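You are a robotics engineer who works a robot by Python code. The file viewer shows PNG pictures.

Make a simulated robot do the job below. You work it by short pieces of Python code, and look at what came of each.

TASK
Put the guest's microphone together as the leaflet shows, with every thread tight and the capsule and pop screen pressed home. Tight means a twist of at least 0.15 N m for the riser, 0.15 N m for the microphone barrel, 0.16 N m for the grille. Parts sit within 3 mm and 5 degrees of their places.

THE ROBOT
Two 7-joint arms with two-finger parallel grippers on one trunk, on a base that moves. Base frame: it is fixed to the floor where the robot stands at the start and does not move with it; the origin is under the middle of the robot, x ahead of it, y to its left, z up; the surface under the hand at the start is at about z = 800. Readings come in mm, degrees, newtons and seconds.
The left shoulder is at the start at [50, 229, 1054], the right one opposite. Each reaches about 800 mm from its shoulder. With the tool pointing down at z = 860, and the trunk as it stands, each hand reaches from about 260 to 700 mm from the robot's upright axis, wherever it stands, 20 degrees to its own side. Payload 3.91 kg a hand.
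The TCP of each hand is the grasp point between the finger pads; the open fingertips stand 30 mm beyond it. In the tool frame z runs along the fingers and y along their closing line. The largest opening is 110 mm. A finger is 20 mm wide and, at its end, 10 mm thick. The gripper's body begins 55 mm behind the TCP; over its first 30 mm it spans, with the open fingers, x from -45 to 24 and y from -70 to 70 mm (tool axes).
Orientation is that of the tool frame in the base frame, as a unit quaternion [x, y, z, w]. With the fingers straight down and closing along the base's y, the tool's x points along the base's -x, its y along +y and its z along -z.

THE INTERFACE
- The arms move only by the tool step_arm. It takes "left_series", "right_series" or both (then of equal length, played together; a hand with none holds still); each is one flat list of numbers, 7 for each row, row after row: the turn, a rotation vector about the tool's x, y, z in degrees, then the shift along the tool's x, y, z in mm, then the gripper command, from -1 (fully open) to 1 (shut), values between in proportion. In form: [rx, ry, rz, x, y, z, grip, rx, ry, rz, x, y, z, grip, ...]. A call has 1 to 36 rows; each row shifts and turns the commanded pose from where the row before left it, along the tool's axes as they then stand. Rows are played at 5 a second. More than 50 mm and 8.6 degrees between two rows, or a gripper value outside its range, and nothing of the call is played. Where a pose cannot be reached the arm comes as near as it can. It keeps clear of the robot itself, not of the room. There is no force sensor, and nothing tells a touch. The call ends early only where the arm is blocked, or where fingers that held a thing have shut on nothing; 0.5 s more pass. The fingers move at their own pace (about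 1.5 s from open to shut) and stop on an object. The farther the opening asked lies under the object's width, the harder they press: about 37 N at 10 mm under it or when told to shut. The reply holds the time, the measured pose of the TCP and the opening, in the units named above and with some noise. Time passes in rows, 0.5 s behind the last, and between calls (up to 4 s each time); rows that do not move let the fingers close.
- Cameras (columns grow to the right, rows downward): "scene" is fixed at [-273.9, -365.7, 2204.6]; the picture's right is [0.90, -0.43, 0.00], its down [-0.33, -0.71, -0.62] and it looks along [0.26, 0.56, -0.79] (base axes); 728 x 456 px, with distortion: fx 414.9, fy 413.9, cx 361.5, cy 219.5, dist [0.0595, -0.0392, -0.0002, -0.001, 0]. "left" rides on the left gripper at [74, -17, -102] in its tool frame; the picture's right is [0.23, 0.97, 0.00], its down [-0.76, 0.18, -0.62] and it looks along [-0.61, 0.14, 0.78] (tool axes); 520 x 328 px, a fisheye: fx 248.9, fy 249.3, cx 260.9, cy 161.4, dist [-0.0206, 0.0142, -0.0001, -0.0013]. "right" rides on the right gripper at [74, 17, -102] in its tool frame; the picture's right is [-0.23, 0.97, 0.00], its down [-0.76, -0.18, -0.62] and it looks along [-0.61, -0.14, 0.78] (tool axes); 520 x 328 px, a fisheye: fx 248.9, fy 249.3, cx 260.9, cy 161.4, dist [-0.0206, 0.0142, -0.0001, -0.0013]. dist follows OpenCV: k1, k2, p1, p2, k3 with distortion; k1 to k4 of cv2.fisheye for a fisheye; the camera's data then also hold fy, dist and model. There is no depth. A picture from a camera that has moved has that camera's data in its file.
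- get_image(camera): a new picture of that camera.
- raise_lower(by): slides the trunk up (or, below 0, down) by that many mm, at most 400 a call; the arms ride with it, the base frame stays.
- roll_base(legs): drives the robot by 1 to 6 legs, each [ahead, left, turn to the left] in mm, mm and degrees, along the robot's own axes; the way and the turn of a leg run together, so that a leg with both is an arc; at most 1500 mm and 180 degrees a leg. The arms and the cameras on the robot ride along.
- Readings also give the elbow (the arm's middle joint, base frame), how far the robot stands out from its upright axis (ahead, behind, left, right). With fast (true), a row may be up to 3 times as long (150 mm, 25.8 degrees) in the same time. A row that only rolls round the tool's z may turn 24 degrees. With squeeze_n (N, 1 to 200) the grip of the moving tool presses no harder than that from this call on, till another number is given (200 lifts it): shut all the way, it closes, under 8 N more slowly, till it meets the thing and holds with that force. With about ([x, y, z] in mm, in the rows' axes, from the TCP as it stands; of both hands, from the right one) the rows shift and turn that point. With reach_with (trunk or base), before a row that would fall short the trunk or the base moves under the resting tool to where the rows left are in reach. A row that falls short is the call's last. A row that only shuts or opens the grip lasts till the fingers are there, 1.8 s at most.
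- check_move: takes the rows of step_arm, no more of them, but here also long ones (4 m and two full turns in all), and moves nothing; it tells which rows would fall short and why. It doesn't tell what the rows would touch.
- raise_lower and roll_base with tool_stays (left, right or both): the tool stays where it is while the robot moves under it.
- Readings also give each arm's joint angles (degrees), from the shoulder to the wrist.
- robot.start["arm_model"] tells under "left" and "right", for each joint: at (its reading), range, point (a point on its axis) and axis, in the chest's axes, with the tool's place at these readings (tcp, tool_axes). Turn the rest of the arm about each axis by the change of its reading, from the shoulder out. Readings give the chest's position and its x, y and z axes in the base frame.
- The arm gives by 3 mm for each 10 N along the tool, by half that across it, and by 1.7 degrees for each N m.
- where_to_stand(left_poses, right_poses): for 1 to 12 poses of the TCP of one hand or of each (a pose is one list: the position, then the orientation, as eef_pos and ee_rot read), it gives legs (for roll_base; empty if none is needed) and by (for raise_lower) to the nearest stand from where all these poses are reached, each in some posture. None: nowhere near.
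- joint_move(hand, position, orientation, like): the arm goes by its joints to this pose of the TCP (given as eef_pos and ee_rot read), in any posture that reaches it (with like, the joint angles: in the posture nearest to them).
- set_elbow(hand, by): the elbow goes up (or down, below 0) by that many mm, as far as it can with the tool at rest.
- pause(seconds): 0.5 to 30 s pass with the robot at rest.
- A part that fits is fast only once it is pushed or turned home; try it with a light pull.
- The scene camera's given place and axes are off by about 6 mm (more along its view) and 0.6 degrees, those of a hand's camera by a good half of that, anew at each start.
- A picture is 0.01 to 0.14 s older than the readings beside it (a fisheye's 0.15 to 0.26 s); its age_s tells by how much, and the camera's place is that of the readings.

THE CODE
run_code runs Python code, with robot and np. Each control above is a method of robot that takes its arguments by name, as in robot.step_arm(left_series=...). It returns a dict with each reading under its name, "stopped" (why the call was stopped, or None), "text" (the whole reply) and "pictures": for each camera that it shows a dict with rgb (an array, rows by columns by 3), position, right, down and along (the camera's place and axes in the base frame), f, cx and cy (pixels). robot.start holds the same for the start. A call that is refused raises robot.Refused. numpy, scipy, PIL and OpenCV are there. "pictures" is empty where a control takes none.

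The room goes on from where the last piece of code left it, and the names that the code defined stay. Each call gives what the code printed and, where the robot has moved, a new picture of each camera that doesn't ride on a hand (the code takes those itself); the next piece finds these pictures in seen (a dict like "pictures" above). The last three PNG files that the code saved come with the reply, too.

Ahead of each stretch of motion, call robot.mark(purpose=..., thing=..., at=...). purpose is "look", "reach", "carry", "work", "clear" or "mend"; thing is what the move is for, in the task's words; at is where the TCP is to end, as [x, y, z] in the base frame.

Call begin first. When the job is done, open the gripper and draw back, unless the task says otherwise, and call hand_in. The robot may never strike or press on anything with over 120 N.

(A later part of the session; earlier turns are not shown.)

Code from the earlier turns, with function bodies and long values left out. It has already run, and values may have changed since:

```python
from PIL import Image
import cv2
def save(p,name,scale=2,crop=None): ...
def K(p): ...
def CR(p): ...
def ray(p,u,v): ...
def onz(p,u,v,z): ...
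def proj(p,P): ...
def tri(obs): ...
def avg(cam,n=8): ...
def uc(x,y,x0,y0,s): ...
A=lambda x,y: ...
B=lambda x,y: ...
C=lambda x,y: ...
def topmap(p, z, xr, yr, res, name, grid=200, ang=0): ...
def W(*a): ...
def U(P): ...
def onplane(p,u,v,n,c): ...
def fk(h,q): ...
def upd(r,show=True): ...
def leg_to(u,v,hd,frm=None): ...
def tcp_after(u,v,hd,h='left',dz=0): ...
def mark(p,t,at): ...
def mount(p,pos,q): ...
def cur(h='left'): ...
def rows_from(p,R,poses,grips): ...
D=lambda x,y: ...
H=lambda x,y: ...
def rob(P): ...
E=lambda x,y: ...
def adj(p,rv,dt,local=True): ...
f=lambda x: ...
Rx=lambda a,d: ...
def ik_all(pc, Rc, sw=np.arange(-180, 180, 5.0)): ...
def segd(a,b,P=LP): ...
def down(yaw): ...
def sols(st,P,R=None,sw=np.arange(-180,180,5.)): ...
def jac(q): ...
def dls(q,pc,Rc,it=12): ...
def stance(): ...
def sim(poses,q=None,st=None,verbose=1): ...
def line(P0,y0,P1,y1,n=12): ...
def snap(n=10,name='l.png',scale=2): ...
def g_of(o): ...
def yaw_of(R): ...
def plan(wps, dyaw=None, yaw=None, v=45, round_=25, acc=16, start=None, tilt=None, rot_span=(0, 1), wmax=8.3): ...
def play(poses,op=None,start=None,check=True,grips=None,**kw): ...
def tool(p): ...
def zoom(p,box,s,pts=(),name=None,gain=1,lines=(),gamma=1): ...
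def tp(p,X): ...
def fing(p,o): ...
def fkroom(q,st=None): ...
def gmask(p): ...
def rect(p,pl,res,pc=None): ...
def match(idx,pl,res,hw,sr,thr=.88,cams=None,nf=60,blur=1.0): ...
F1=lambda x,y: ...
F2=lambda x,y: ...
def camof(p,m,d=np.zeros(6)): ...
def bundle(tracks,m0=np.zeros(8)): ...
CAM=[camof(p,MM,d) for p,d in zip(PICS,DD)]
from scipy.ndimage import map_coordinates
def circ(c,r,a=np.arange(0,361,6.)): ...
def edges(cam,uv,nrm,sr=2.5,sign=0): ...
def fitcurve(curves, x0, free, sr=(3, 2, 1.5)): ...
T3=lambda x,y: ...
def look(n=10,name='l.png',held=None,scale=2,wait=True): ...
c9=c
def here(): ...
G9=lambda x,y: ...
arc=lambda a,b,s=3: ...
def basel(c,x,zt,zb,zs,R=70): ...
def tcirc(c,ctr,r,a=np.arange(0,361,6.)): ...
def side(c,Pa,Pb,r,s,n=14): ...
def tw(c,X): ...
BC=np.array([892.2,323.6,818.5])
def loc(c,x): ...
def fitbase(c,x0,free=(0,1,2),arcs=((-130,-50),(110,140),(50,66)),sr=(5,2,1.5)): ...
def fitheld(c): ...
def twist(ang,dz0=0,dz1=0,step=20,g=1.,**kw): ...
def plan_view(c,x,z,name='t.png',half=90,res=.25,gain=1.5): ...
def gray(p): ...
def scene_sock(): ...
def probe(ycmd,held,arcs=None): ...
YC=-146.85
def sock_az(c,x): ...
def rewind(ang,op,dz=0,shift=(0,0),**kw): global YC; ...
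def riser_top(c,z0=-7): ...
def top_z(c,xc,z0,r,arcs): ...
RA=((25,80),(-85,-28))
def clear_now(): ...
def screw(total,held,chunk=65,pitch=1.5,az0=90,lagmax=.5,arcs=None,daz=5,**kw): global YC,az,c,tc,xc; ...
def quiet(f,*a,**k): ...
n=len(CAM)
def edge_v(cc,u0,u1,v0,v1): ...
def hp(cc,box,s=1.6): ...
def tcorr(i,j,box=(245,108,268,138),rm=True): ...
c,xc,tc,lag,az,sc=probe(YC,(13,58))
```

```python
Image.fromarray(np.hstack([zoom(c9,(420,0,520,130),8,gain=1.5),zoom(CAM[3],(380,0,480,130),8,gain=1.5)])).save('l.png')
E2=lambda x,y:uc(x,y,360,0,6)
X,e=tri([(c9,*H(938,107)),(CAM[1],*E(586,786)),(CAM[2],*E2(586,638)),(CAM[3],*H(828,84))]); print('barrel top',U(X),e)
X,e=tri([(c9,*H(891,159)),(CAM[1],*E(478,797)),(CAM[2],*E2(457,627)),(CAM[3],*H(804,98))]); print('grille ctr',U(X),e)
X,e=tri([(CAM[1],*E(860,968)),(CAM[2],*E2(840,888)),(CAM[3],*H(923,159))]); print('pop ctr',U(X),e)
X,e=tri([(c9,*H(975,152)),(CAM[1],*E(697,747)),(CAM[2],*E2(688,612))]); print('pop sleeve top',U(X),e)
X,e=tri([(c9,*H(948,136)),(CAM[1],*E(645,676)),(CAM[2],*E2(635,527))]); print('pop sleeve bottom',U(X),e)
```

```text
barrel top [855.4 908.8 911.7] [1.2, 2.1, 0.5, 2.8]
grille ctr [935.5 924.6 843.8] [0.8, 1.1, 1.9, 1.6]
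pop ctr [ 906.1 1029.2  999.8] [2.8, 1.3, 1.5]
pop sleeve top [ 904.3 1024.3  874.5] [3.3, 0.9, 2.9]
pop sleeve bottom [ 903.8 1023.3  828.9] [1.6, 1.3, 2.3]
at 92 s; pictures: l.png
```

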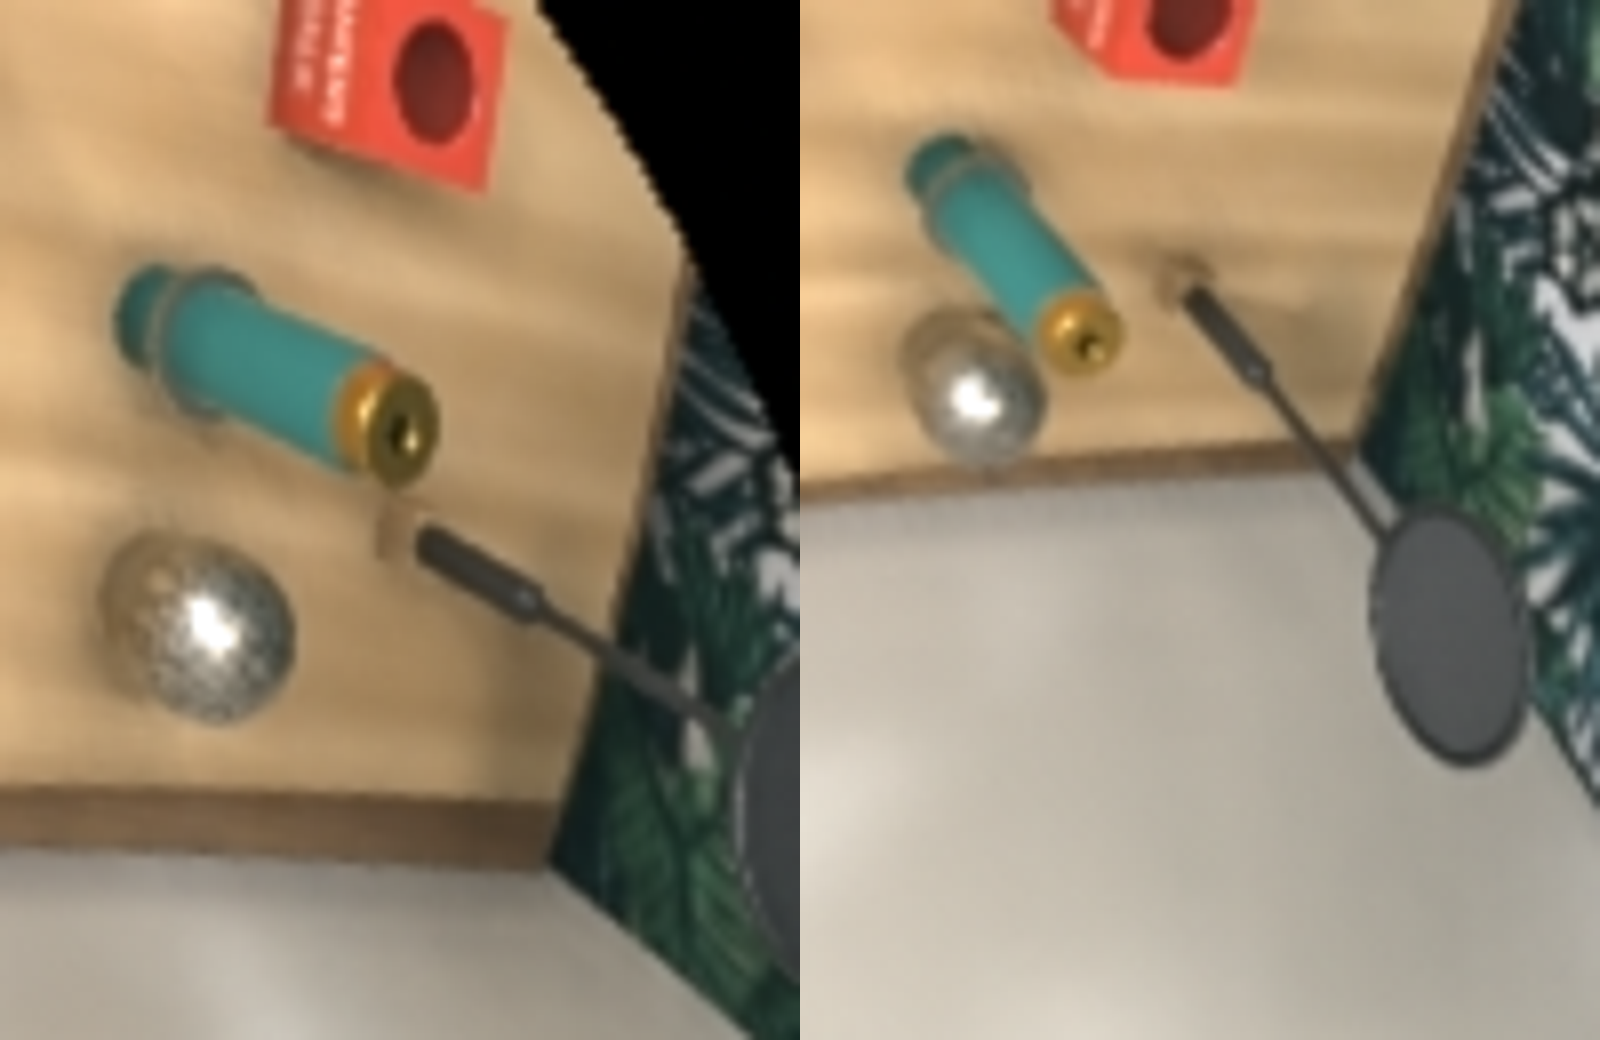

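```python
st=here()
ps=plan([(892,324,1010),(875,700,1030),(856,905,1010),(856,910,975)],start=st,dyaw=200,round_=35,rot_span=(0.02,.95)); print(len(ps)); sim(ps,verbose=2)
print(robot.check_move(left_series=rows_from(*st,ps,[g_of(55)]*len(ps)))['text'])
```

```text
28
[893.3 324.2 895.3] [ 89.2  -9.1 122.1  75.2  81.5  58.9 -35.4] [ 635.   322.7 1238.5] 45
[893.  324.2 923.1] [ 92.2 -10.5 120.6  78.1  80.5  61.2 -28. ] [ 628.5  319.4 1255.3] 65
[892.7 324.8 950.5] [ 95.1 -11.7 118.9  80.5  79.4  63.6 -20.5] [ 622.3  317.3 1270.9] 75
[892.2 327.7 975.5] [ 97.6 -12.7 117.3  82.8  78.4  65.9 -13.2] [ 616.8  316.3 1284.7] 74
[891.6 336.4 995. ] [ 99.6 -13.4 115.9  85.4  77.8  67.6  -6.9] [ 613.1  316.3 1295.7] 74
[ 890.7  353.6 1006.6] [100.9 -13.5 114.8  88.9  77.9  68.4  -2.2] [ 612.3  317.2 1303.3] 73
[ 889.6  377.5 1011.8] [101.8 -12.9 114.1  92.9  78.6  68.5   1.2] [ 614.8  319.1 1308.2] 72
[ 888.4  404.4 1014.1] [102.4 -11.8 113.3  96.8  79.5  68.4   4.1] [ 620.1  321.8 1311.6] 71
[ 887.1  432.1 1015.7] [102.8 -10.2 112.6 100.3  80.3  68.2   6.8] [ 627.8  325.6 1314.1] 70
[ 885.9  459.8 1017.2] [103.   -8.3 111.7 103.4  81.1  68.1   9.6] [ 637.4  330.4 1316.1] 69
[ 884.6  487.6 1018.7] [103.2  -5.9 110.7 106.   81.8  68.1  12.5] [ 648.7  336.5 1317.7] 67
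[ 883.3  515.5 1020.2] [103.4  -3.2 109.6 108.1  82.3  68.3  15.4] [ 661.5  344.  1318.7] 66
[ 882.1  543.3 1021.7] [103.4  -0.1 108.4 109.8  82.8  68.5  18.4] [ 675.6  353.  1319.3] 65
[ 880.8  571.1 1023.1] [103.4   3.2 107.1 110.9  83.1  68.8  21.6] [ 690.6  363.8 1319.4] 64
[ 879.6  598.9 1024.6] [103.4   6.9 105.7 111.6  83.4  69.2  25. ] [ 706.1  376.4 1318.9] 63
[ 878.3  626.7 1026.1] [103.3  10.8 104.3 111.8  83.5  69.7  28.7] [ 721.8  390.9 1318. ] 62
[ 877.   654.5 1027.3] [103.2  15.  102.9 111.6  83.6  70.3  32.6] [ 737.3  407.2 1316.4] 61
[ 875.5  682.2 1028. ] [103.   19.3 101.6 110.8  83.7  70.9  36.7] [ 752.2  425.3 1314. ] 60
[ 873.6  709.9 1027.6] [102.7  23.8 100.5 109.7  83.9  71.5  41.2] [ 766.1  445.  1310.8] 60
[ 871.4  737.6 1026. ] [102.4  28.4  99.6 108.1  84.1  72.   45.9] [ 778.9  466.2 1306.6] 66
[ 868.9  765.2 1023.6] [101.9  33.1  98.9 106.1  84.4  72.5  51. ] [ 790.1  488.8 1301.9] 78
[ 866.4  792.9 1020.9] [101.4  37.9  98.4 103.6  84.6  73.   56.5] [ 799.5  512.6 1296.8] 93
[ 863.8  820.4 1018.2] [100.9  42.7  97.9 100.7  84.7  73.5  62.5] [ 806.8  537.2 1291.5] 112
[ 861.3  847.5 1014.9] [100.4  47.5  97.7  97.3  84.8  74.   68.9] [ 812.   562.2 1286. ] 132
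[ 859.1  872.4 1009.4] [99.7 52.1 98.  93.7 84.9 74.  75.8] [ 815.   586.2 1280.1] 148
[857.3 892.4 998.6] [98.7 56.  99.7 90.3 85.  73.1 83.2] [ 816.   607.1 1273.9] 143
[856.4 904.9 983.7] [ 97.9  59.  102.3  87.6  84.9  71.2  83.1] [ 815.8  622.6 1268.8] 139
[856. 910. 975.] [ 97.4  60.4 104.   86.2  84.7  69.9  83.1] [ 815.4  629.9 1266.3] 137
sim end [856. 910. 975.] q [ 97.4  60.4 104.   86.2  84.7  69.9  83.1] elbow [ 815.4  629.9 1266.3] minclear 45 maxstep 7.5 err 0.0
every row is in reach
at 92 s; pictures: scene
```

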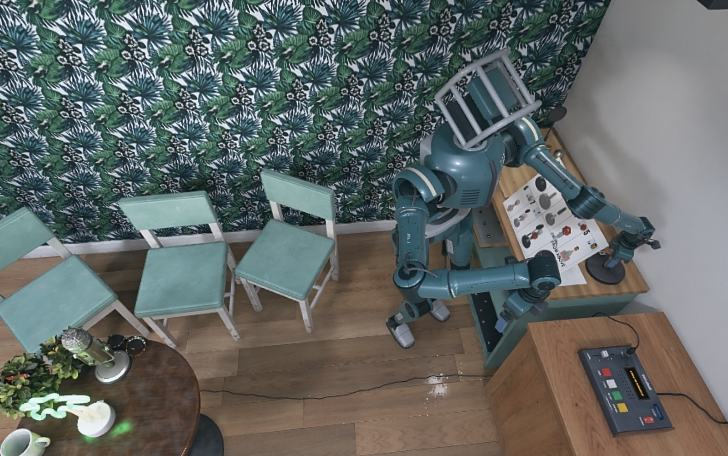

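```python
mark('reach','microphone barrel',W(856,910,895))
play([st]+ps,op=56,start=st)
c=look(); cb1=c
X,e=tri([(c9,*uc(402,428,420,0,8)),(CAM[1],*E(586,786)),(CAM[2],*E2(586,638))]); print(U(X),proj(c,X))
zoom(c,(190,30,340,190),7,name='l2.png',gain=1.4,lines=[proj(c,circ(U(X),13))])
```

```text
t 99.3 stopped None | L tcp room [863.2 908.9 971.3] open 56.0 q [97.1, 60.8, 105.0, 84.3, 84.2, 69.4, 84.0] elbow [ 814.9  629.9 1267.9] | base room [280.7 529.5] -59.5 chest [ 282.7  532.  1253.7] out [527.0, 295.0, 748.0, 503.0]
  rows 29 miss [ 7.2 -1.1 -3.7] [-0.1 -0.  -0.9]
pic 50 tool [863.8 909.3 973. ] yaw -11.91 tilt [-0.17, -0.17] eef [863.1 909.  971.3] fk [863.7 909.3 971. ] op 56.0
[855.5 910.8 912.1] [[259.4  91.4]]
at 100 s; pictures: scene, l.png, l2.png
```

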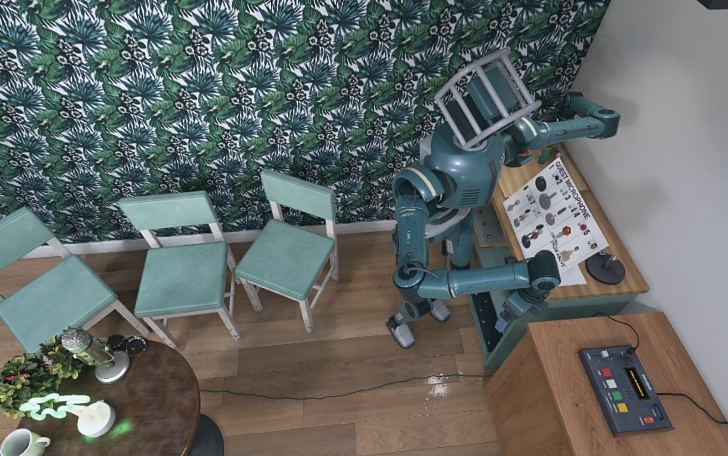

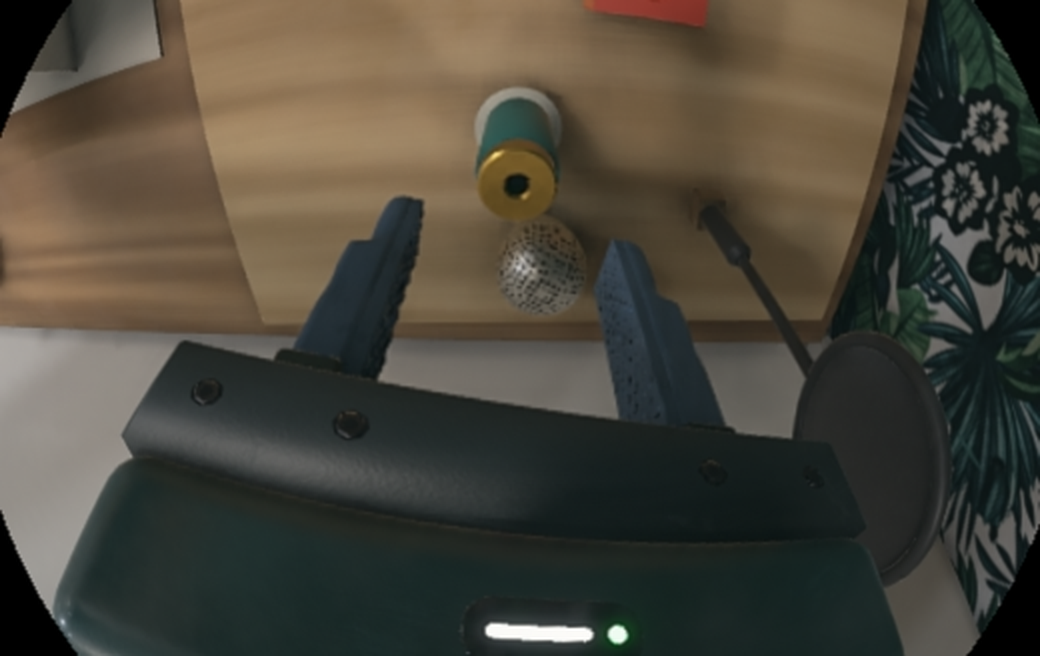

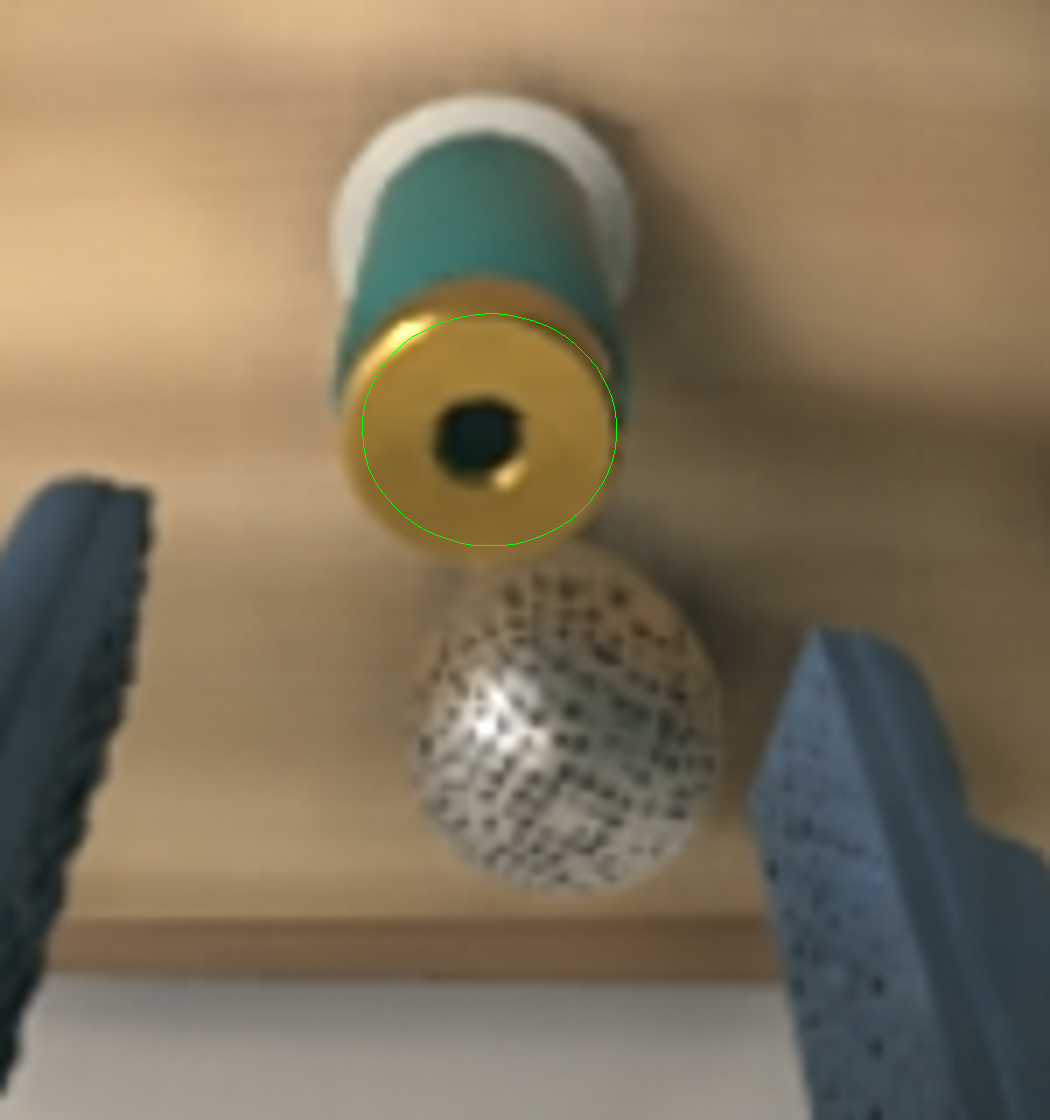

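```python
Z1=lambda x,y:uc(x,y,190,30,7)
X,e=tri([(c9,*uc(402,428,420,0,8)),(cb1,*Z1(480,442))]); print(U(X),e)
xa=fitcurve([(cb1,lambda x:circ(x[:3],x[3],arc(-95,-15))),(cb1,lambda x:circ(x[:3],x[3],arc(50,85))),(cb1,lambda x:circ(x[:3],x[6],arc(80,330,12))),(c9,lambda x:circ(x[:3],x[3],arc(0,160,10))),(cb1,lambda x:circ([x[0],x[1],x[4]],x[5],arc(70,290,5)))],[*U(X),14,838,20,4.5],range(7))
Image.fromarray(np.hstack([zoom(cc,bx,8,gain=1.5,lines=[proj(cc,circ([xa[0],xa[1],z],r)) for z,r in((xa[2],xa[3]),(xa[2]-10,15),(xa[4],xa[5]),(812,15))]) for cc,bx in((c9,(420,10,500,90)),(cb1,(220,35,300,115)))])).save('l2.png')
st=(cb1['tool'][0],down(-11.85))
ps=plan([(xa[0],xa[1],945),(xa[0],xa[1],912)],start=st,v=22,acc=10,round_=8); sim(ps); play(ps,start=st)
cb2=look()
```

```text
[855.1 909.9 915. ] [0.3, 0.3]
fit [855.38, 909.6, 914.73, 13.49, 841.62, 21.14, 4.59] n 121 med 0.12
sim end [855.4 909.6 912. ] q [ 94.4  65.2 117.5  81.6  82.8  59.3  83.3] elbow [ 812.3  653.3 1253.2] minclear 120 maxstep 3.7 err 0.1
t 101.1 stopped None | L tcp room [854.9 912.2 911.7] open 56.0 q [94.8, 65.7, 117.5, 81.2, 82.4, 59.1, 83.3] elbow [ 809.5  656.8 1253.4] | base room [280.7 529.5] -59.5 chest [ 282.7  532.1 1253.7] out [527.0, 295.0, 742.0, 503.0]
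  rows 5 miss [-0.5  2.6 -0.3] [-0.1 -0.  -0.2]
pic 51 tool [855.8 910.3 913.5] yaw -11.96 tilt [-0.11, -0.17] eef [854.6 912.2 912.2] fk [855.5 911.3 911.6] op 56.0
at 102 s; pictures: scene, l2.png, l.png
```

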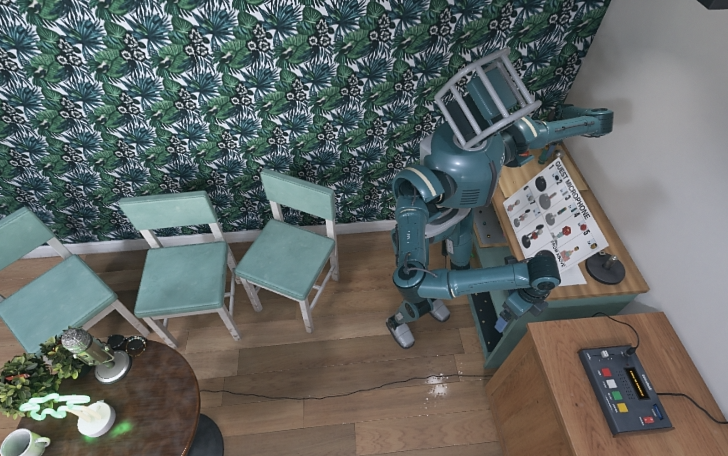

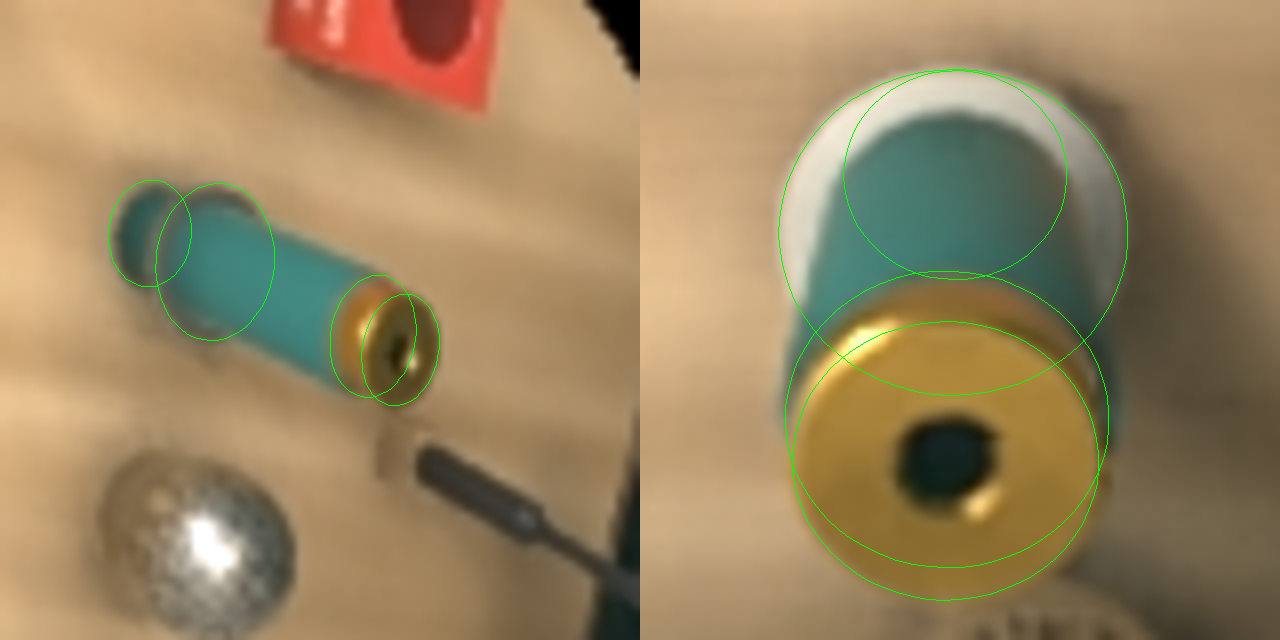

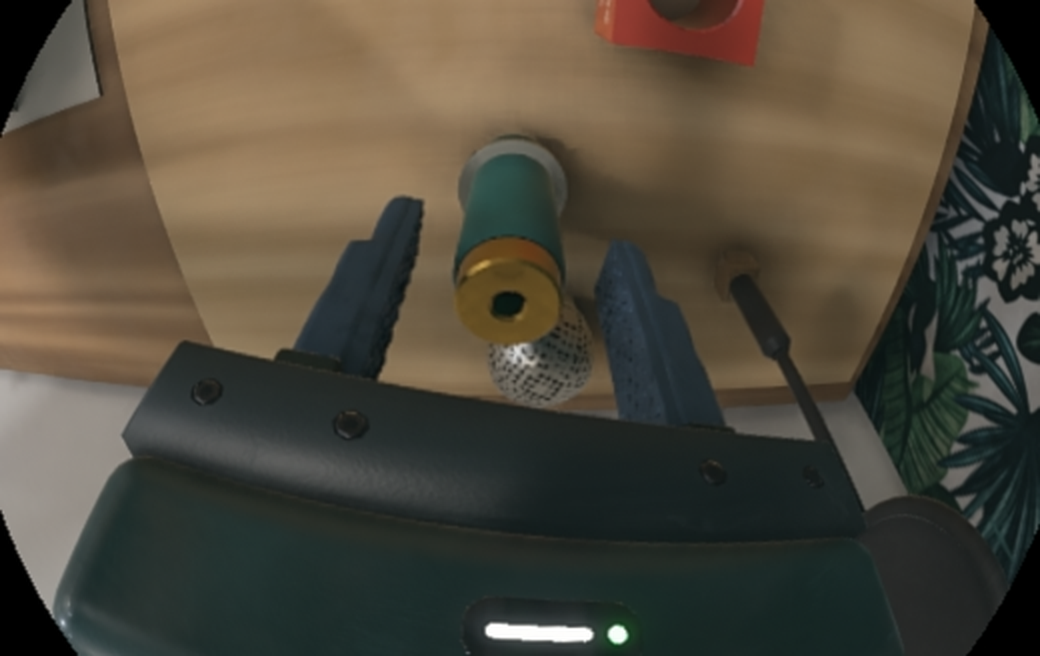

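```python
def fitbarrel(c,x0,free=(0,1,2),sr=(4,2,1.5)):
    y=yaw_of(c['tool'][1])+13; dz=xa[2]-xa[4]
    return fitcurve([(c,lambda x:circ(x[:3],x[3],y+arc(-95,-15))),(c,lambda x:circ(x[:3],x[3],y+arc(15,85))),(c,lambda x:circ([x[0],x[1],x[2]-dz],x[5],y+arc(75,140,5))),(c,lambda x:circ([x[0],x[1],x[2]-dz],x[5],y+arc(215,285,5)))],x0,free,sr=sr)
x2=fitbarrel(cb2,xa); x2b=fitbarrel(cb2,xa,(0,1))
zoom(cb2,(200,55,320,185),8,name='l2.png',gain=1.5,lines=[proj(cb2,circ([x2[0],x2[1],x2[2]+z],r)) for z,r in((0,xa[3]),(-11,15),(xa[4]-xa[2],xa[5]))])
xm=(x2+x2b)/2; print('offset',xm[:3]-U(cb2['tool'][0]))
st=(cb2['tool'][0],down(-11.85))
ps=plan([(xm[0],xm[1],xm[2]-15)],start=st,v=8,acc=5)
play(ps+[ps[-1]],start=st,grips=[g_of(44)]*len(ps)+[1.],squeeze_n=25)
cb3=look(held=(22,90))
```

```text
fit [855.63, 909.37, 915.0, 13.49, 841.62, 21.14, 4.59] n 79 med 0.3
fit [855.78, 909.32, 914.73, 13.49, 841.62, 21.14, 4.59] n 78 med 0.28
offset [-0.1 -1.   1.3]
t 103.5 stopped None | L tcp room [854.4 910.9 897.9] open 31.6 q [94.1, 66.9, 120.7, 80.4, 81.7, 56.6, 83.3] elbow [ 811.4  662.1 1252.6] | base room [280.7 529.5] -59.5 chest [ 281.1  532.2 1252.9] out [527.0, 295.0, 739.0, 503.0]
  rows 4 miss [-1.3  1.5 -2. ] [-0.1 -0.  -0.2]
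pic 52 tool [853.7 910.2 898.3] yaw -11.89 tilt [-0.22, -0.12] eef [854.4 910.9 897.9] fk [851.6 910.1 896.7] op 31.6
at 104 s; pictures: scene, l2.png, l.png
```

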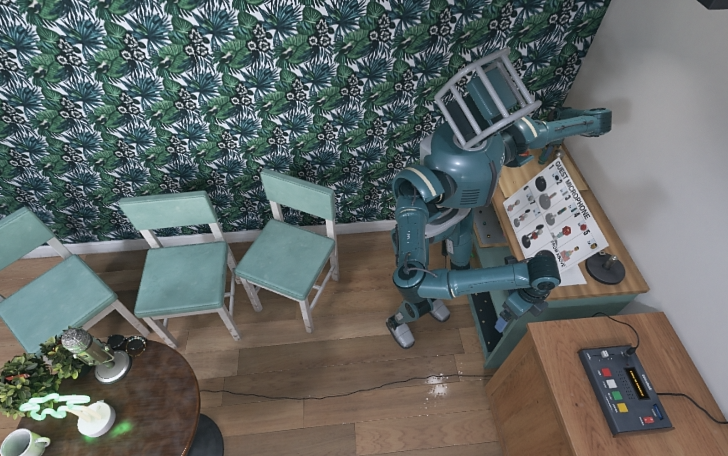

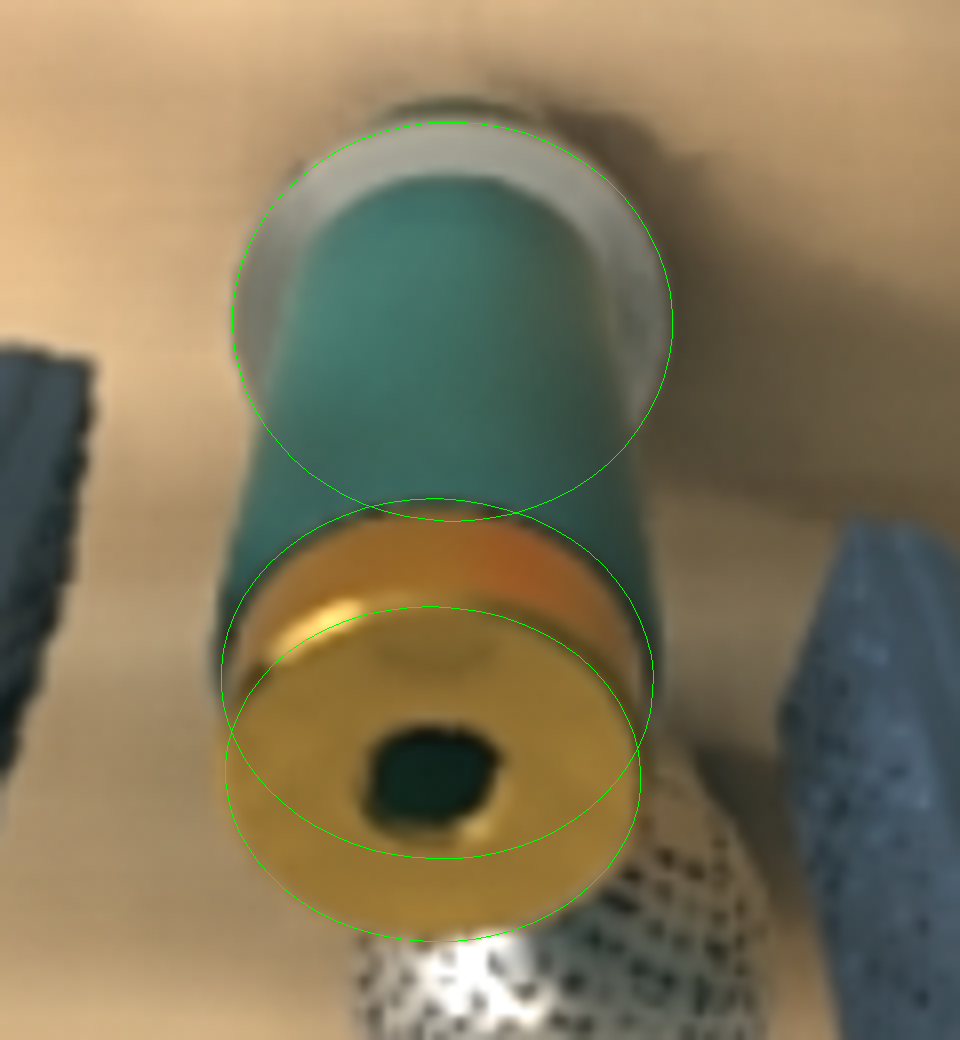

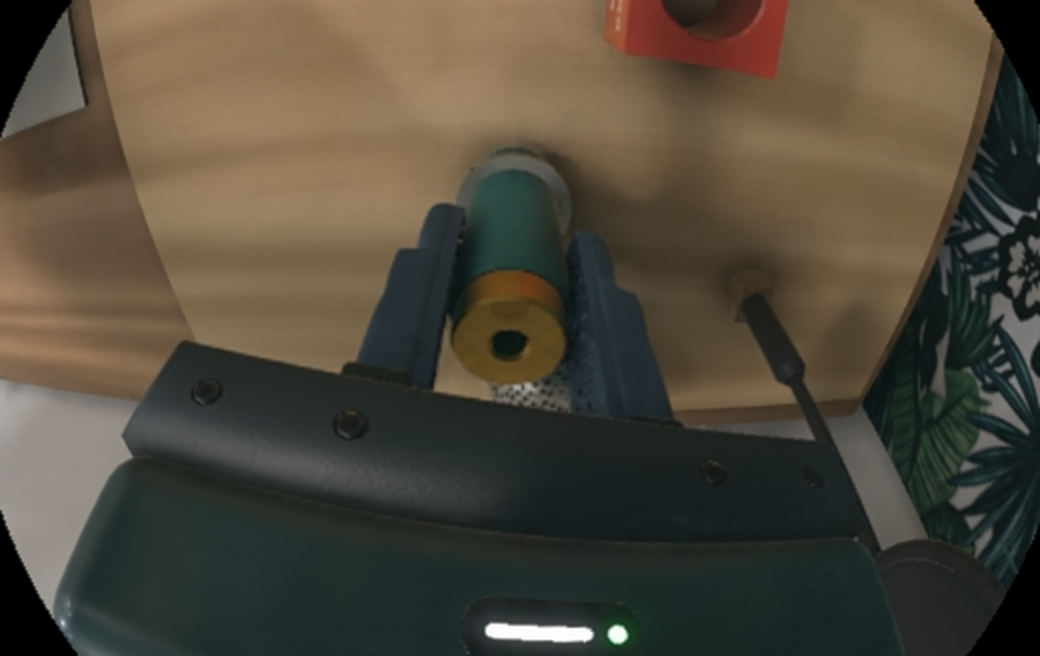

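```python
mark('carry','microphone barrel',W(892.2,323.6,980))
st=(W(855,910,898.5),down(-11.9))
ps=plan([(855,910,1030),(880,680,1040),(892.2,323.6,1040)],start=st,round_=35); sim(ps); play(ps,start=st)
c=look(held=(22,90)); cb4=c
def heldbarrel(c,x0=(0,0,-15.5,0,0)):
    dz=xa[2]-xa[4]
    return fitcurve([(c,lambda x:tcirc(c,x[:3],13.6,arc(80,255,4))),(c,lambda x:tcirc(c,[x[3],x[4],x[2]+dz],xa[5],arc(-95,-50,4))),(c,lambda x:tcirc(c,[x[3],x[4],x[2]+dz],xa[5],arc(25,90,4)))],x0,(0,1,3,4))
hb=heldbarrel(c)
BA=((-140,-55),(115,145))
xc=fitbase(c,[*BC,69.1,802],arcs=BA+((55,66),)); st=loc(c,xc)
zoom(c,(195,0,320,200),6,name='l2.png',gain=1.6,lines=[proj(c,circ([xc[0],xc[1],xc[2]+z-BC[2]],r)) for z,r in((818.5,69.1),(888.4,11.5),(898.5,4))]+[proj(c,tcirc(c,hb[:3],13.6)),proj(c,tcirc(c,[hb[3],hb[4],hb[2]+73.1],21.1)),proj(c,tcirc(c,[hb[3],hb[4],86],15.5))])
```

```text
sim end [ 892.2  323.6 1040. ] q [ 96.9 -16.5 103.8  83.9  82.1  79.  161.8] elbow [ 596.8  310.6 1284.4] minclear 65 maxstep 8.3 err 0.1
t 108.2 stopped None | L tcp room [ 890.2  323.3 1039.5] open 31.6 q [96.2, -17.0, 103.2, 84.4, 83.0, 79.2, 161.5] elbow [ 593.4  308.4 1284.6] | base room [280.7 529.5] -59.5 chest [ 282.6  532.2 1255.2] out [547.0, 295.0, 474.0, 503.0]
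  rows 19 miss [-2.  -0.3 -0.5] [-0.1 -0.  -0.1]
pic 53 tool [ 891.8  323.  1039.9] yaw -11.96 tilt [-0.13, -0.12] eef [ 890.2  323.6 1039.5] fk [ 892.   323.6 1040. ] op 31.6
fit [-1.12, -0.31, -15.5, -0.51, -0.72] n 72 med 0.2
fit [891.69, 322.94, 817.91, 69.1, 802.0] n 44 med 0.11
tool by base [ 892.4  323.6 1040.4]
at 109 s; pictures: scene, l.png, l2.png
```

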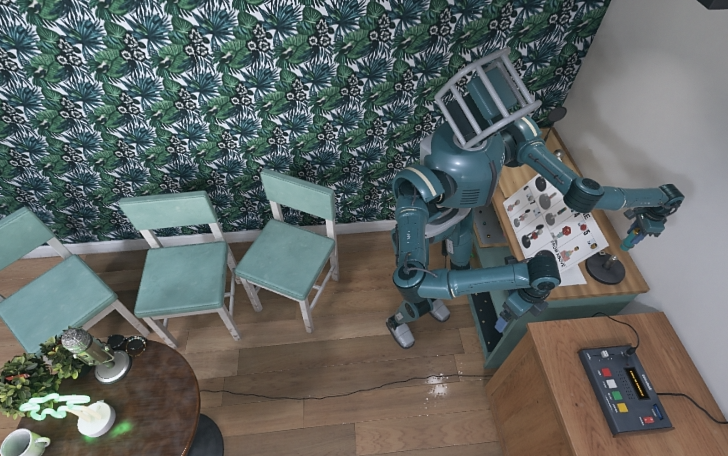

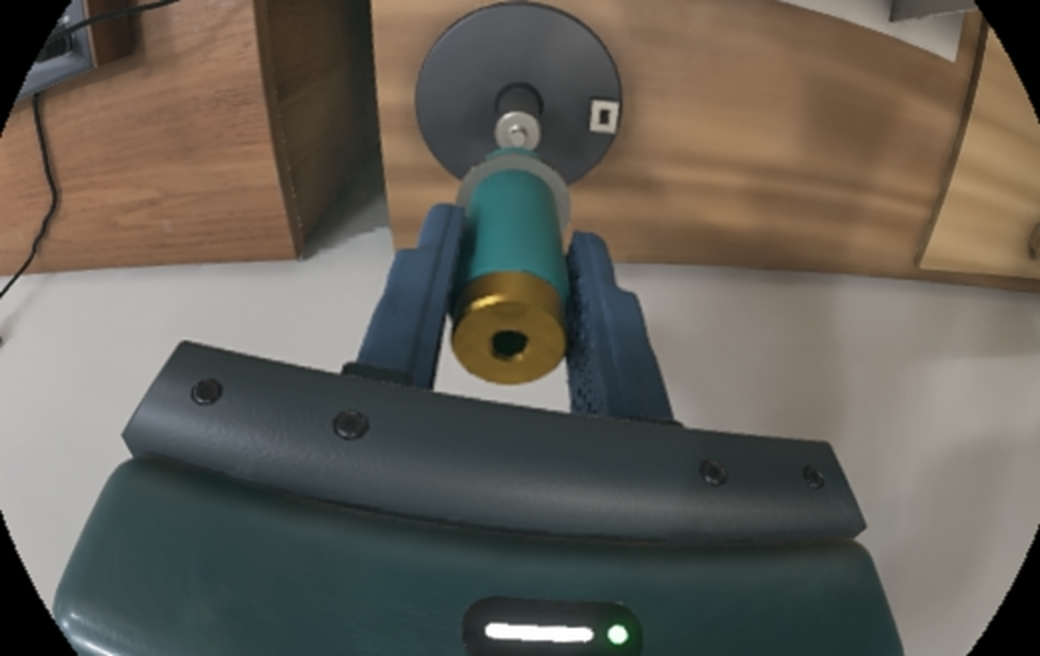

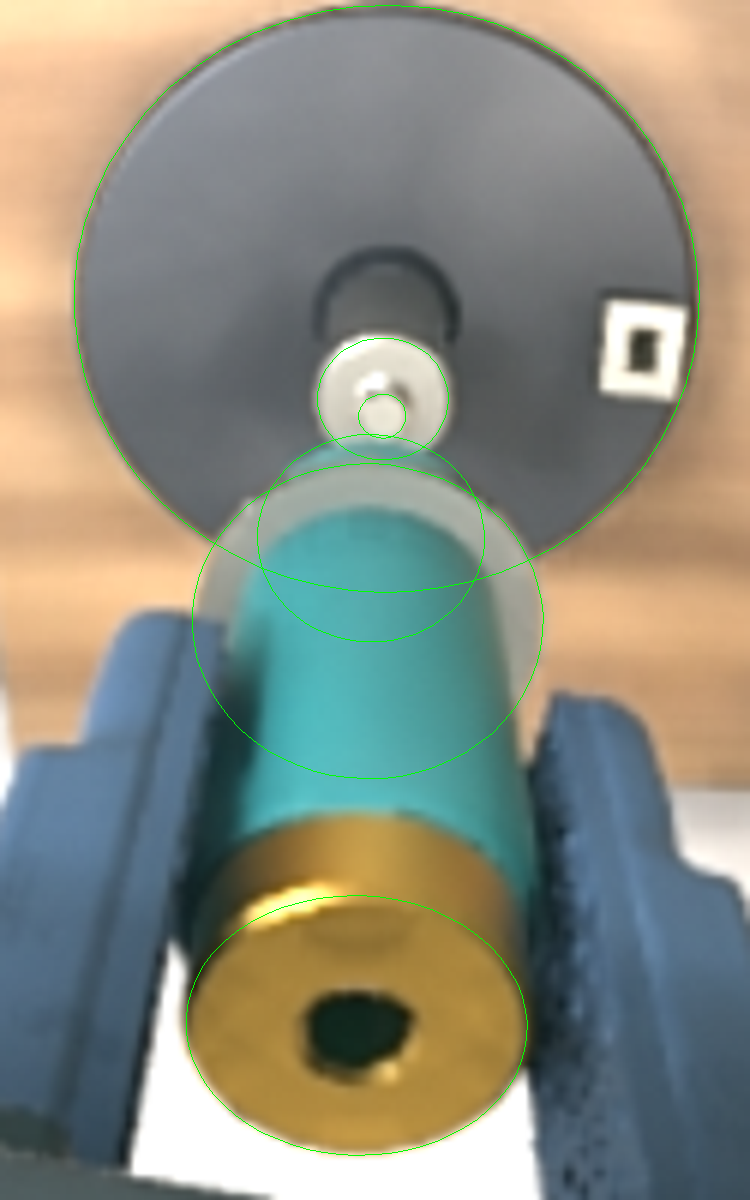

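```python
st=(st[0],down(-11.9)); tgt=(892.2,324.2)
ps=plan([(*tgt,989)],start=st,v=20,acc=8); play(ps,start=st)
c=look(held=(22,90)); xc=fitbase(c,[*BC,69.1,802],arcs=BA+((58,66),)); st=loc(c,xc); t=U(st[0])
assert np.hypot(*(t[:2]-tgt))<2.5
st=(st[0],down(-11.9))
ps=[(W(*tgt,z),down(-11.9)) for z in (t[2]-1.5,985,982.5,980,978.3)]; play(ps,start=st)
c=look(held=(22,90)); xc=fitbase(c,[*BC,69.1,802],arcs=BA+((58,66),)); st=loc(c,xc); heldbarrel(c)
print(clear_now())
```

```text
t 110.0 stopped None | L tcp room [893.3 322.1 987.7] open 31.6 q [92.1, -15.7, 106.9, 82.6, 86.0, 74.0, 161.5] elbow [ 601.1  310.8 1257.7] | base room [280.8 529.5] -59.5 chest [ 282.5  533.2 1254.5] out [548.0, 295.0, 475.0, 503.0]
  rows 5 miss [ 1.1 -2.1 -1.3] [-0.2 -0.  -0.1]
pic 54 tool [893.1 322.2 988.7] yaw -11.92 tilt [-0.19, -0.19] eef [893.3 322.2 987.8] fk [892.1 324.1 988.9] op 31.6
fit [892.67, 323.01, 817.65, 69.1, 802.0] n 43 med 0.11
tool by base [892.6 322.7 989.5]
t 111.8 stopped None | L tcp room [890.7 324.4 978.2] open 31.6 q [91.2, -15.8, 107.4, 82.9, 86.7, 73.2, 161.1] elbow [ 603.5  310.3 1252.4] | base room [280.8 529.5] -59.5 chest [ 282.3  533.3 1254.5] out [545.0, 295.0, 474.0, 503.0]
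  rows 5 miss [-1.5  0.2 -0.1] [-0.1 -0.  -0.1]
pic 55 tool [890.6 324.5 979.3] yaw -11.98 tilt [-0.14, -0.06] eef [890.7 324.5 978.2] fk [890.  326.1 979.3] op 31.6
fit [891.7, 323.38, 817.56, 69.1, 802.0] n 43 med 0.11
tool by base [891.1 324.8 980.2]
fit [-1.06, -0.32, -15.5, -0.6, -0.53] n 72 med 0.12
94
at 112 s; pictures: scene, l.png
```

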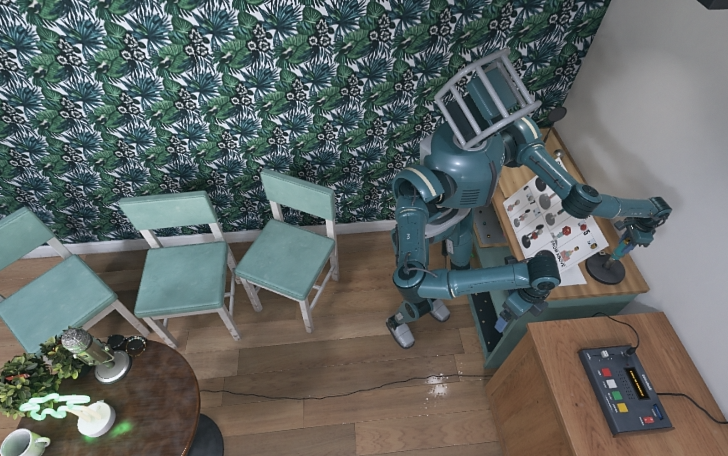

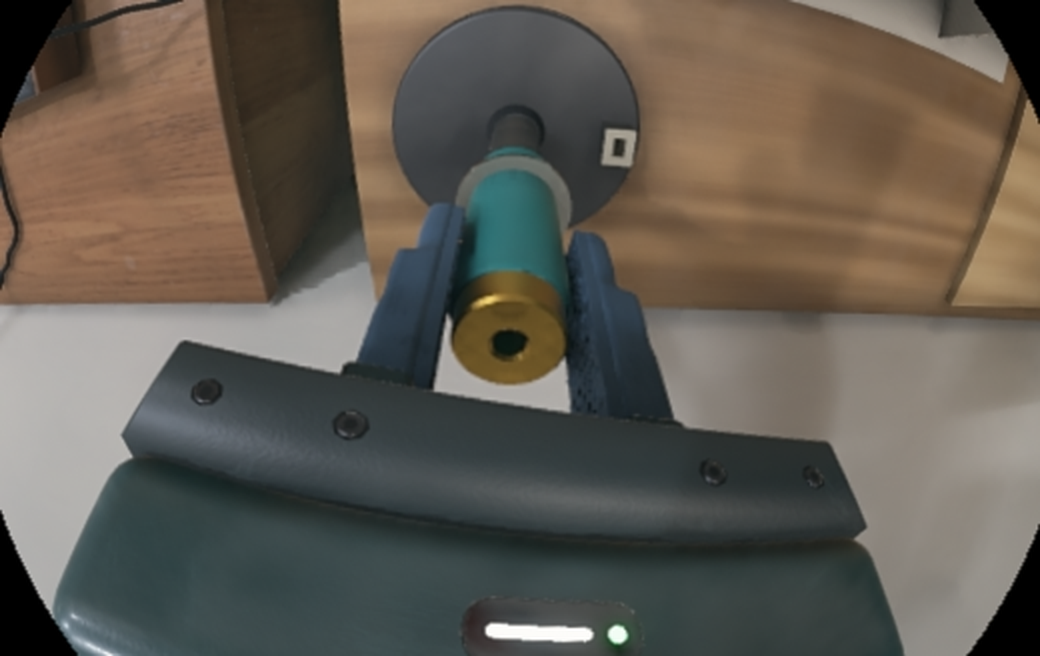

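```python
mark('work','microphone barrel',W(892.2,323.6,974))
YC=-11.9; BA2=BA+((58,66),); HB=(22,90)
twist(110,dz0=1,dz1=.4,step=23); YC-=110; c,xc,tc,lag,az,sc=probe(YC,HB,BA2)
screw(216,HB,chunk=108,pitch=1.6,az0=88,arcs=BA2,step=23)
heldbarrel(c)
```

```text
t 114.1 stopped None | L tcp room [894.2 326.  978.4] open 31.6 q [92.1, -14.9, 109.0, 82.2, 85.2, 72.0, 51.3] elbow [ 607.9  311.2 1264. ] | base room [280.8 529.5] -59.5 chest [ 283.   533.6 1255. ] out [549.0, 295.0, 505.0, 503.0]
  yaw cmd -121.9 lag -0.07 -0.03 tool [893.  324.1 979.8] eef [894.2 326.  978.4] tilt [0.05, -0.16] socket (85.5, 112) 0.937 q7 51.3 op 31.6
  yaw cmd -229.9 lag -0.03 -0.06 tool [892.3 322.5 978.8] eef [893.3 322.9 977.7] tilt [-0.14, -0.04] socket (85.0, 108) 0.943 q7 -55.8 op 31.4
  yaw cmd -337.9 lag -0.19 -0.27 tool [890.5 324.1 979. ] eef [890.5 323.3 977.3] tilt [-0.15, 0.03] socket (86.0, 79) 0.935 q7 -163.6 op 31.4
fit [-1.02, -0.37, -15.5, -0.93, -0.41] n 72 med 0.11
at 117 s; pictures: scene, l.png
```

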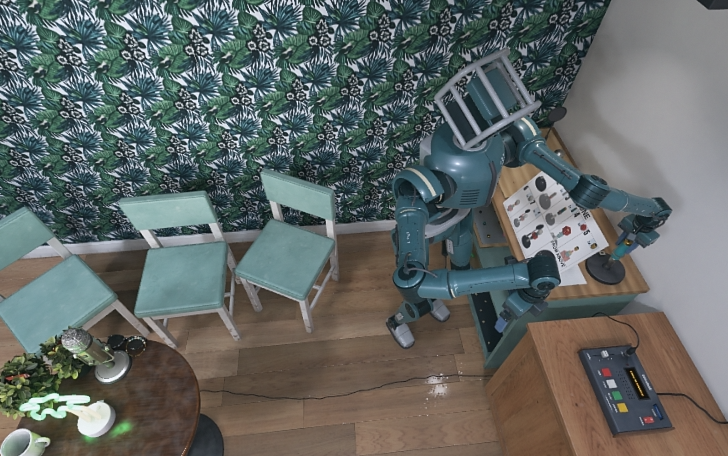

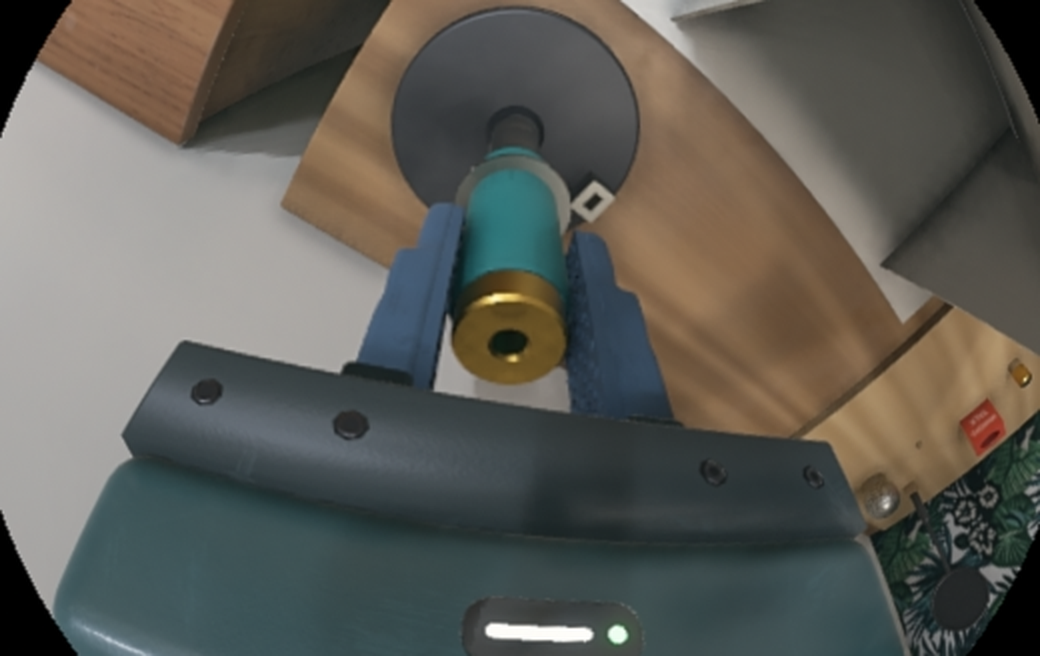

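```python
def barrel_z(c,xc,z0):
    y=yaw_of(c['tool'][1])+13
    x=quiet(fitbarrel,c,[xc[0],xc[1],xc[2]-BC[2]+z0,*xa[3:]]); print('  barrel top rel base',x[:3]-xc[:3]+BC); return x[2]-xc[2]+BC[2]
zb=barrel_z(c,xc,995)
rewind(326,46,dz=-2.5)
c,xc,tc,lag,az,sc=probe(YC,HB,BA2); zb=barrel_z(c,xc,zb)
assert np.hypot(*(tc[:2]-BC[:2]))<1.8
screw(326,HB,chunk=163,pitch=1.6,az0=87,arcs=BA2,step=23,lagmax=.35); zb=barrel_z(c,xc,zb-1.4)
```

```text
barrel top rel base [891.3 323.9 995. ]
t 122.0 stopped None | L tcp room [891.3 324.  977.9] open 31.4 q [90.7, -15.6, 106.8, 82.5, 87.3, 73.7, 161.2] elbow [ 604.6  310.6 1253.2] | base room [280.8 529.4] -59.5 chest [ 281.7  532.5 1253.5] out [546.0, 295.0, 475.0, 504.0]
  yaw cmd -11.9 lag 0.07 0.1 tool [892.4 324.7 979.8] eef [891.3 324.  977.9] tilt [-0.23, 0.01] socket (88.0, 83) 0.948 q7 161.2 op 31.4
  barrel top rel base [891.5 324.4 995. ]
  yaw cmd -174.9 lag -0.12 -0.03 tool [892.4 322.9 978.8] eef [892.8 323.4 977.2] tilt [0.05, 0.07] socket (85.0, 144) 0.944 q7 -1.4 op 31.3
  yaw cmd -337.9 lag -0.12 -0.15 tool [891.5 324.5 978.6] eef [892.  324.1 977.6] tilt [-0.15, -0.11] socket (85.0, 86) 0.937 q7 -163.7 op 31.3
  barrel top rel base [891.  323.8 993.7]
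at 126 s; pictures: scene, l.png
```

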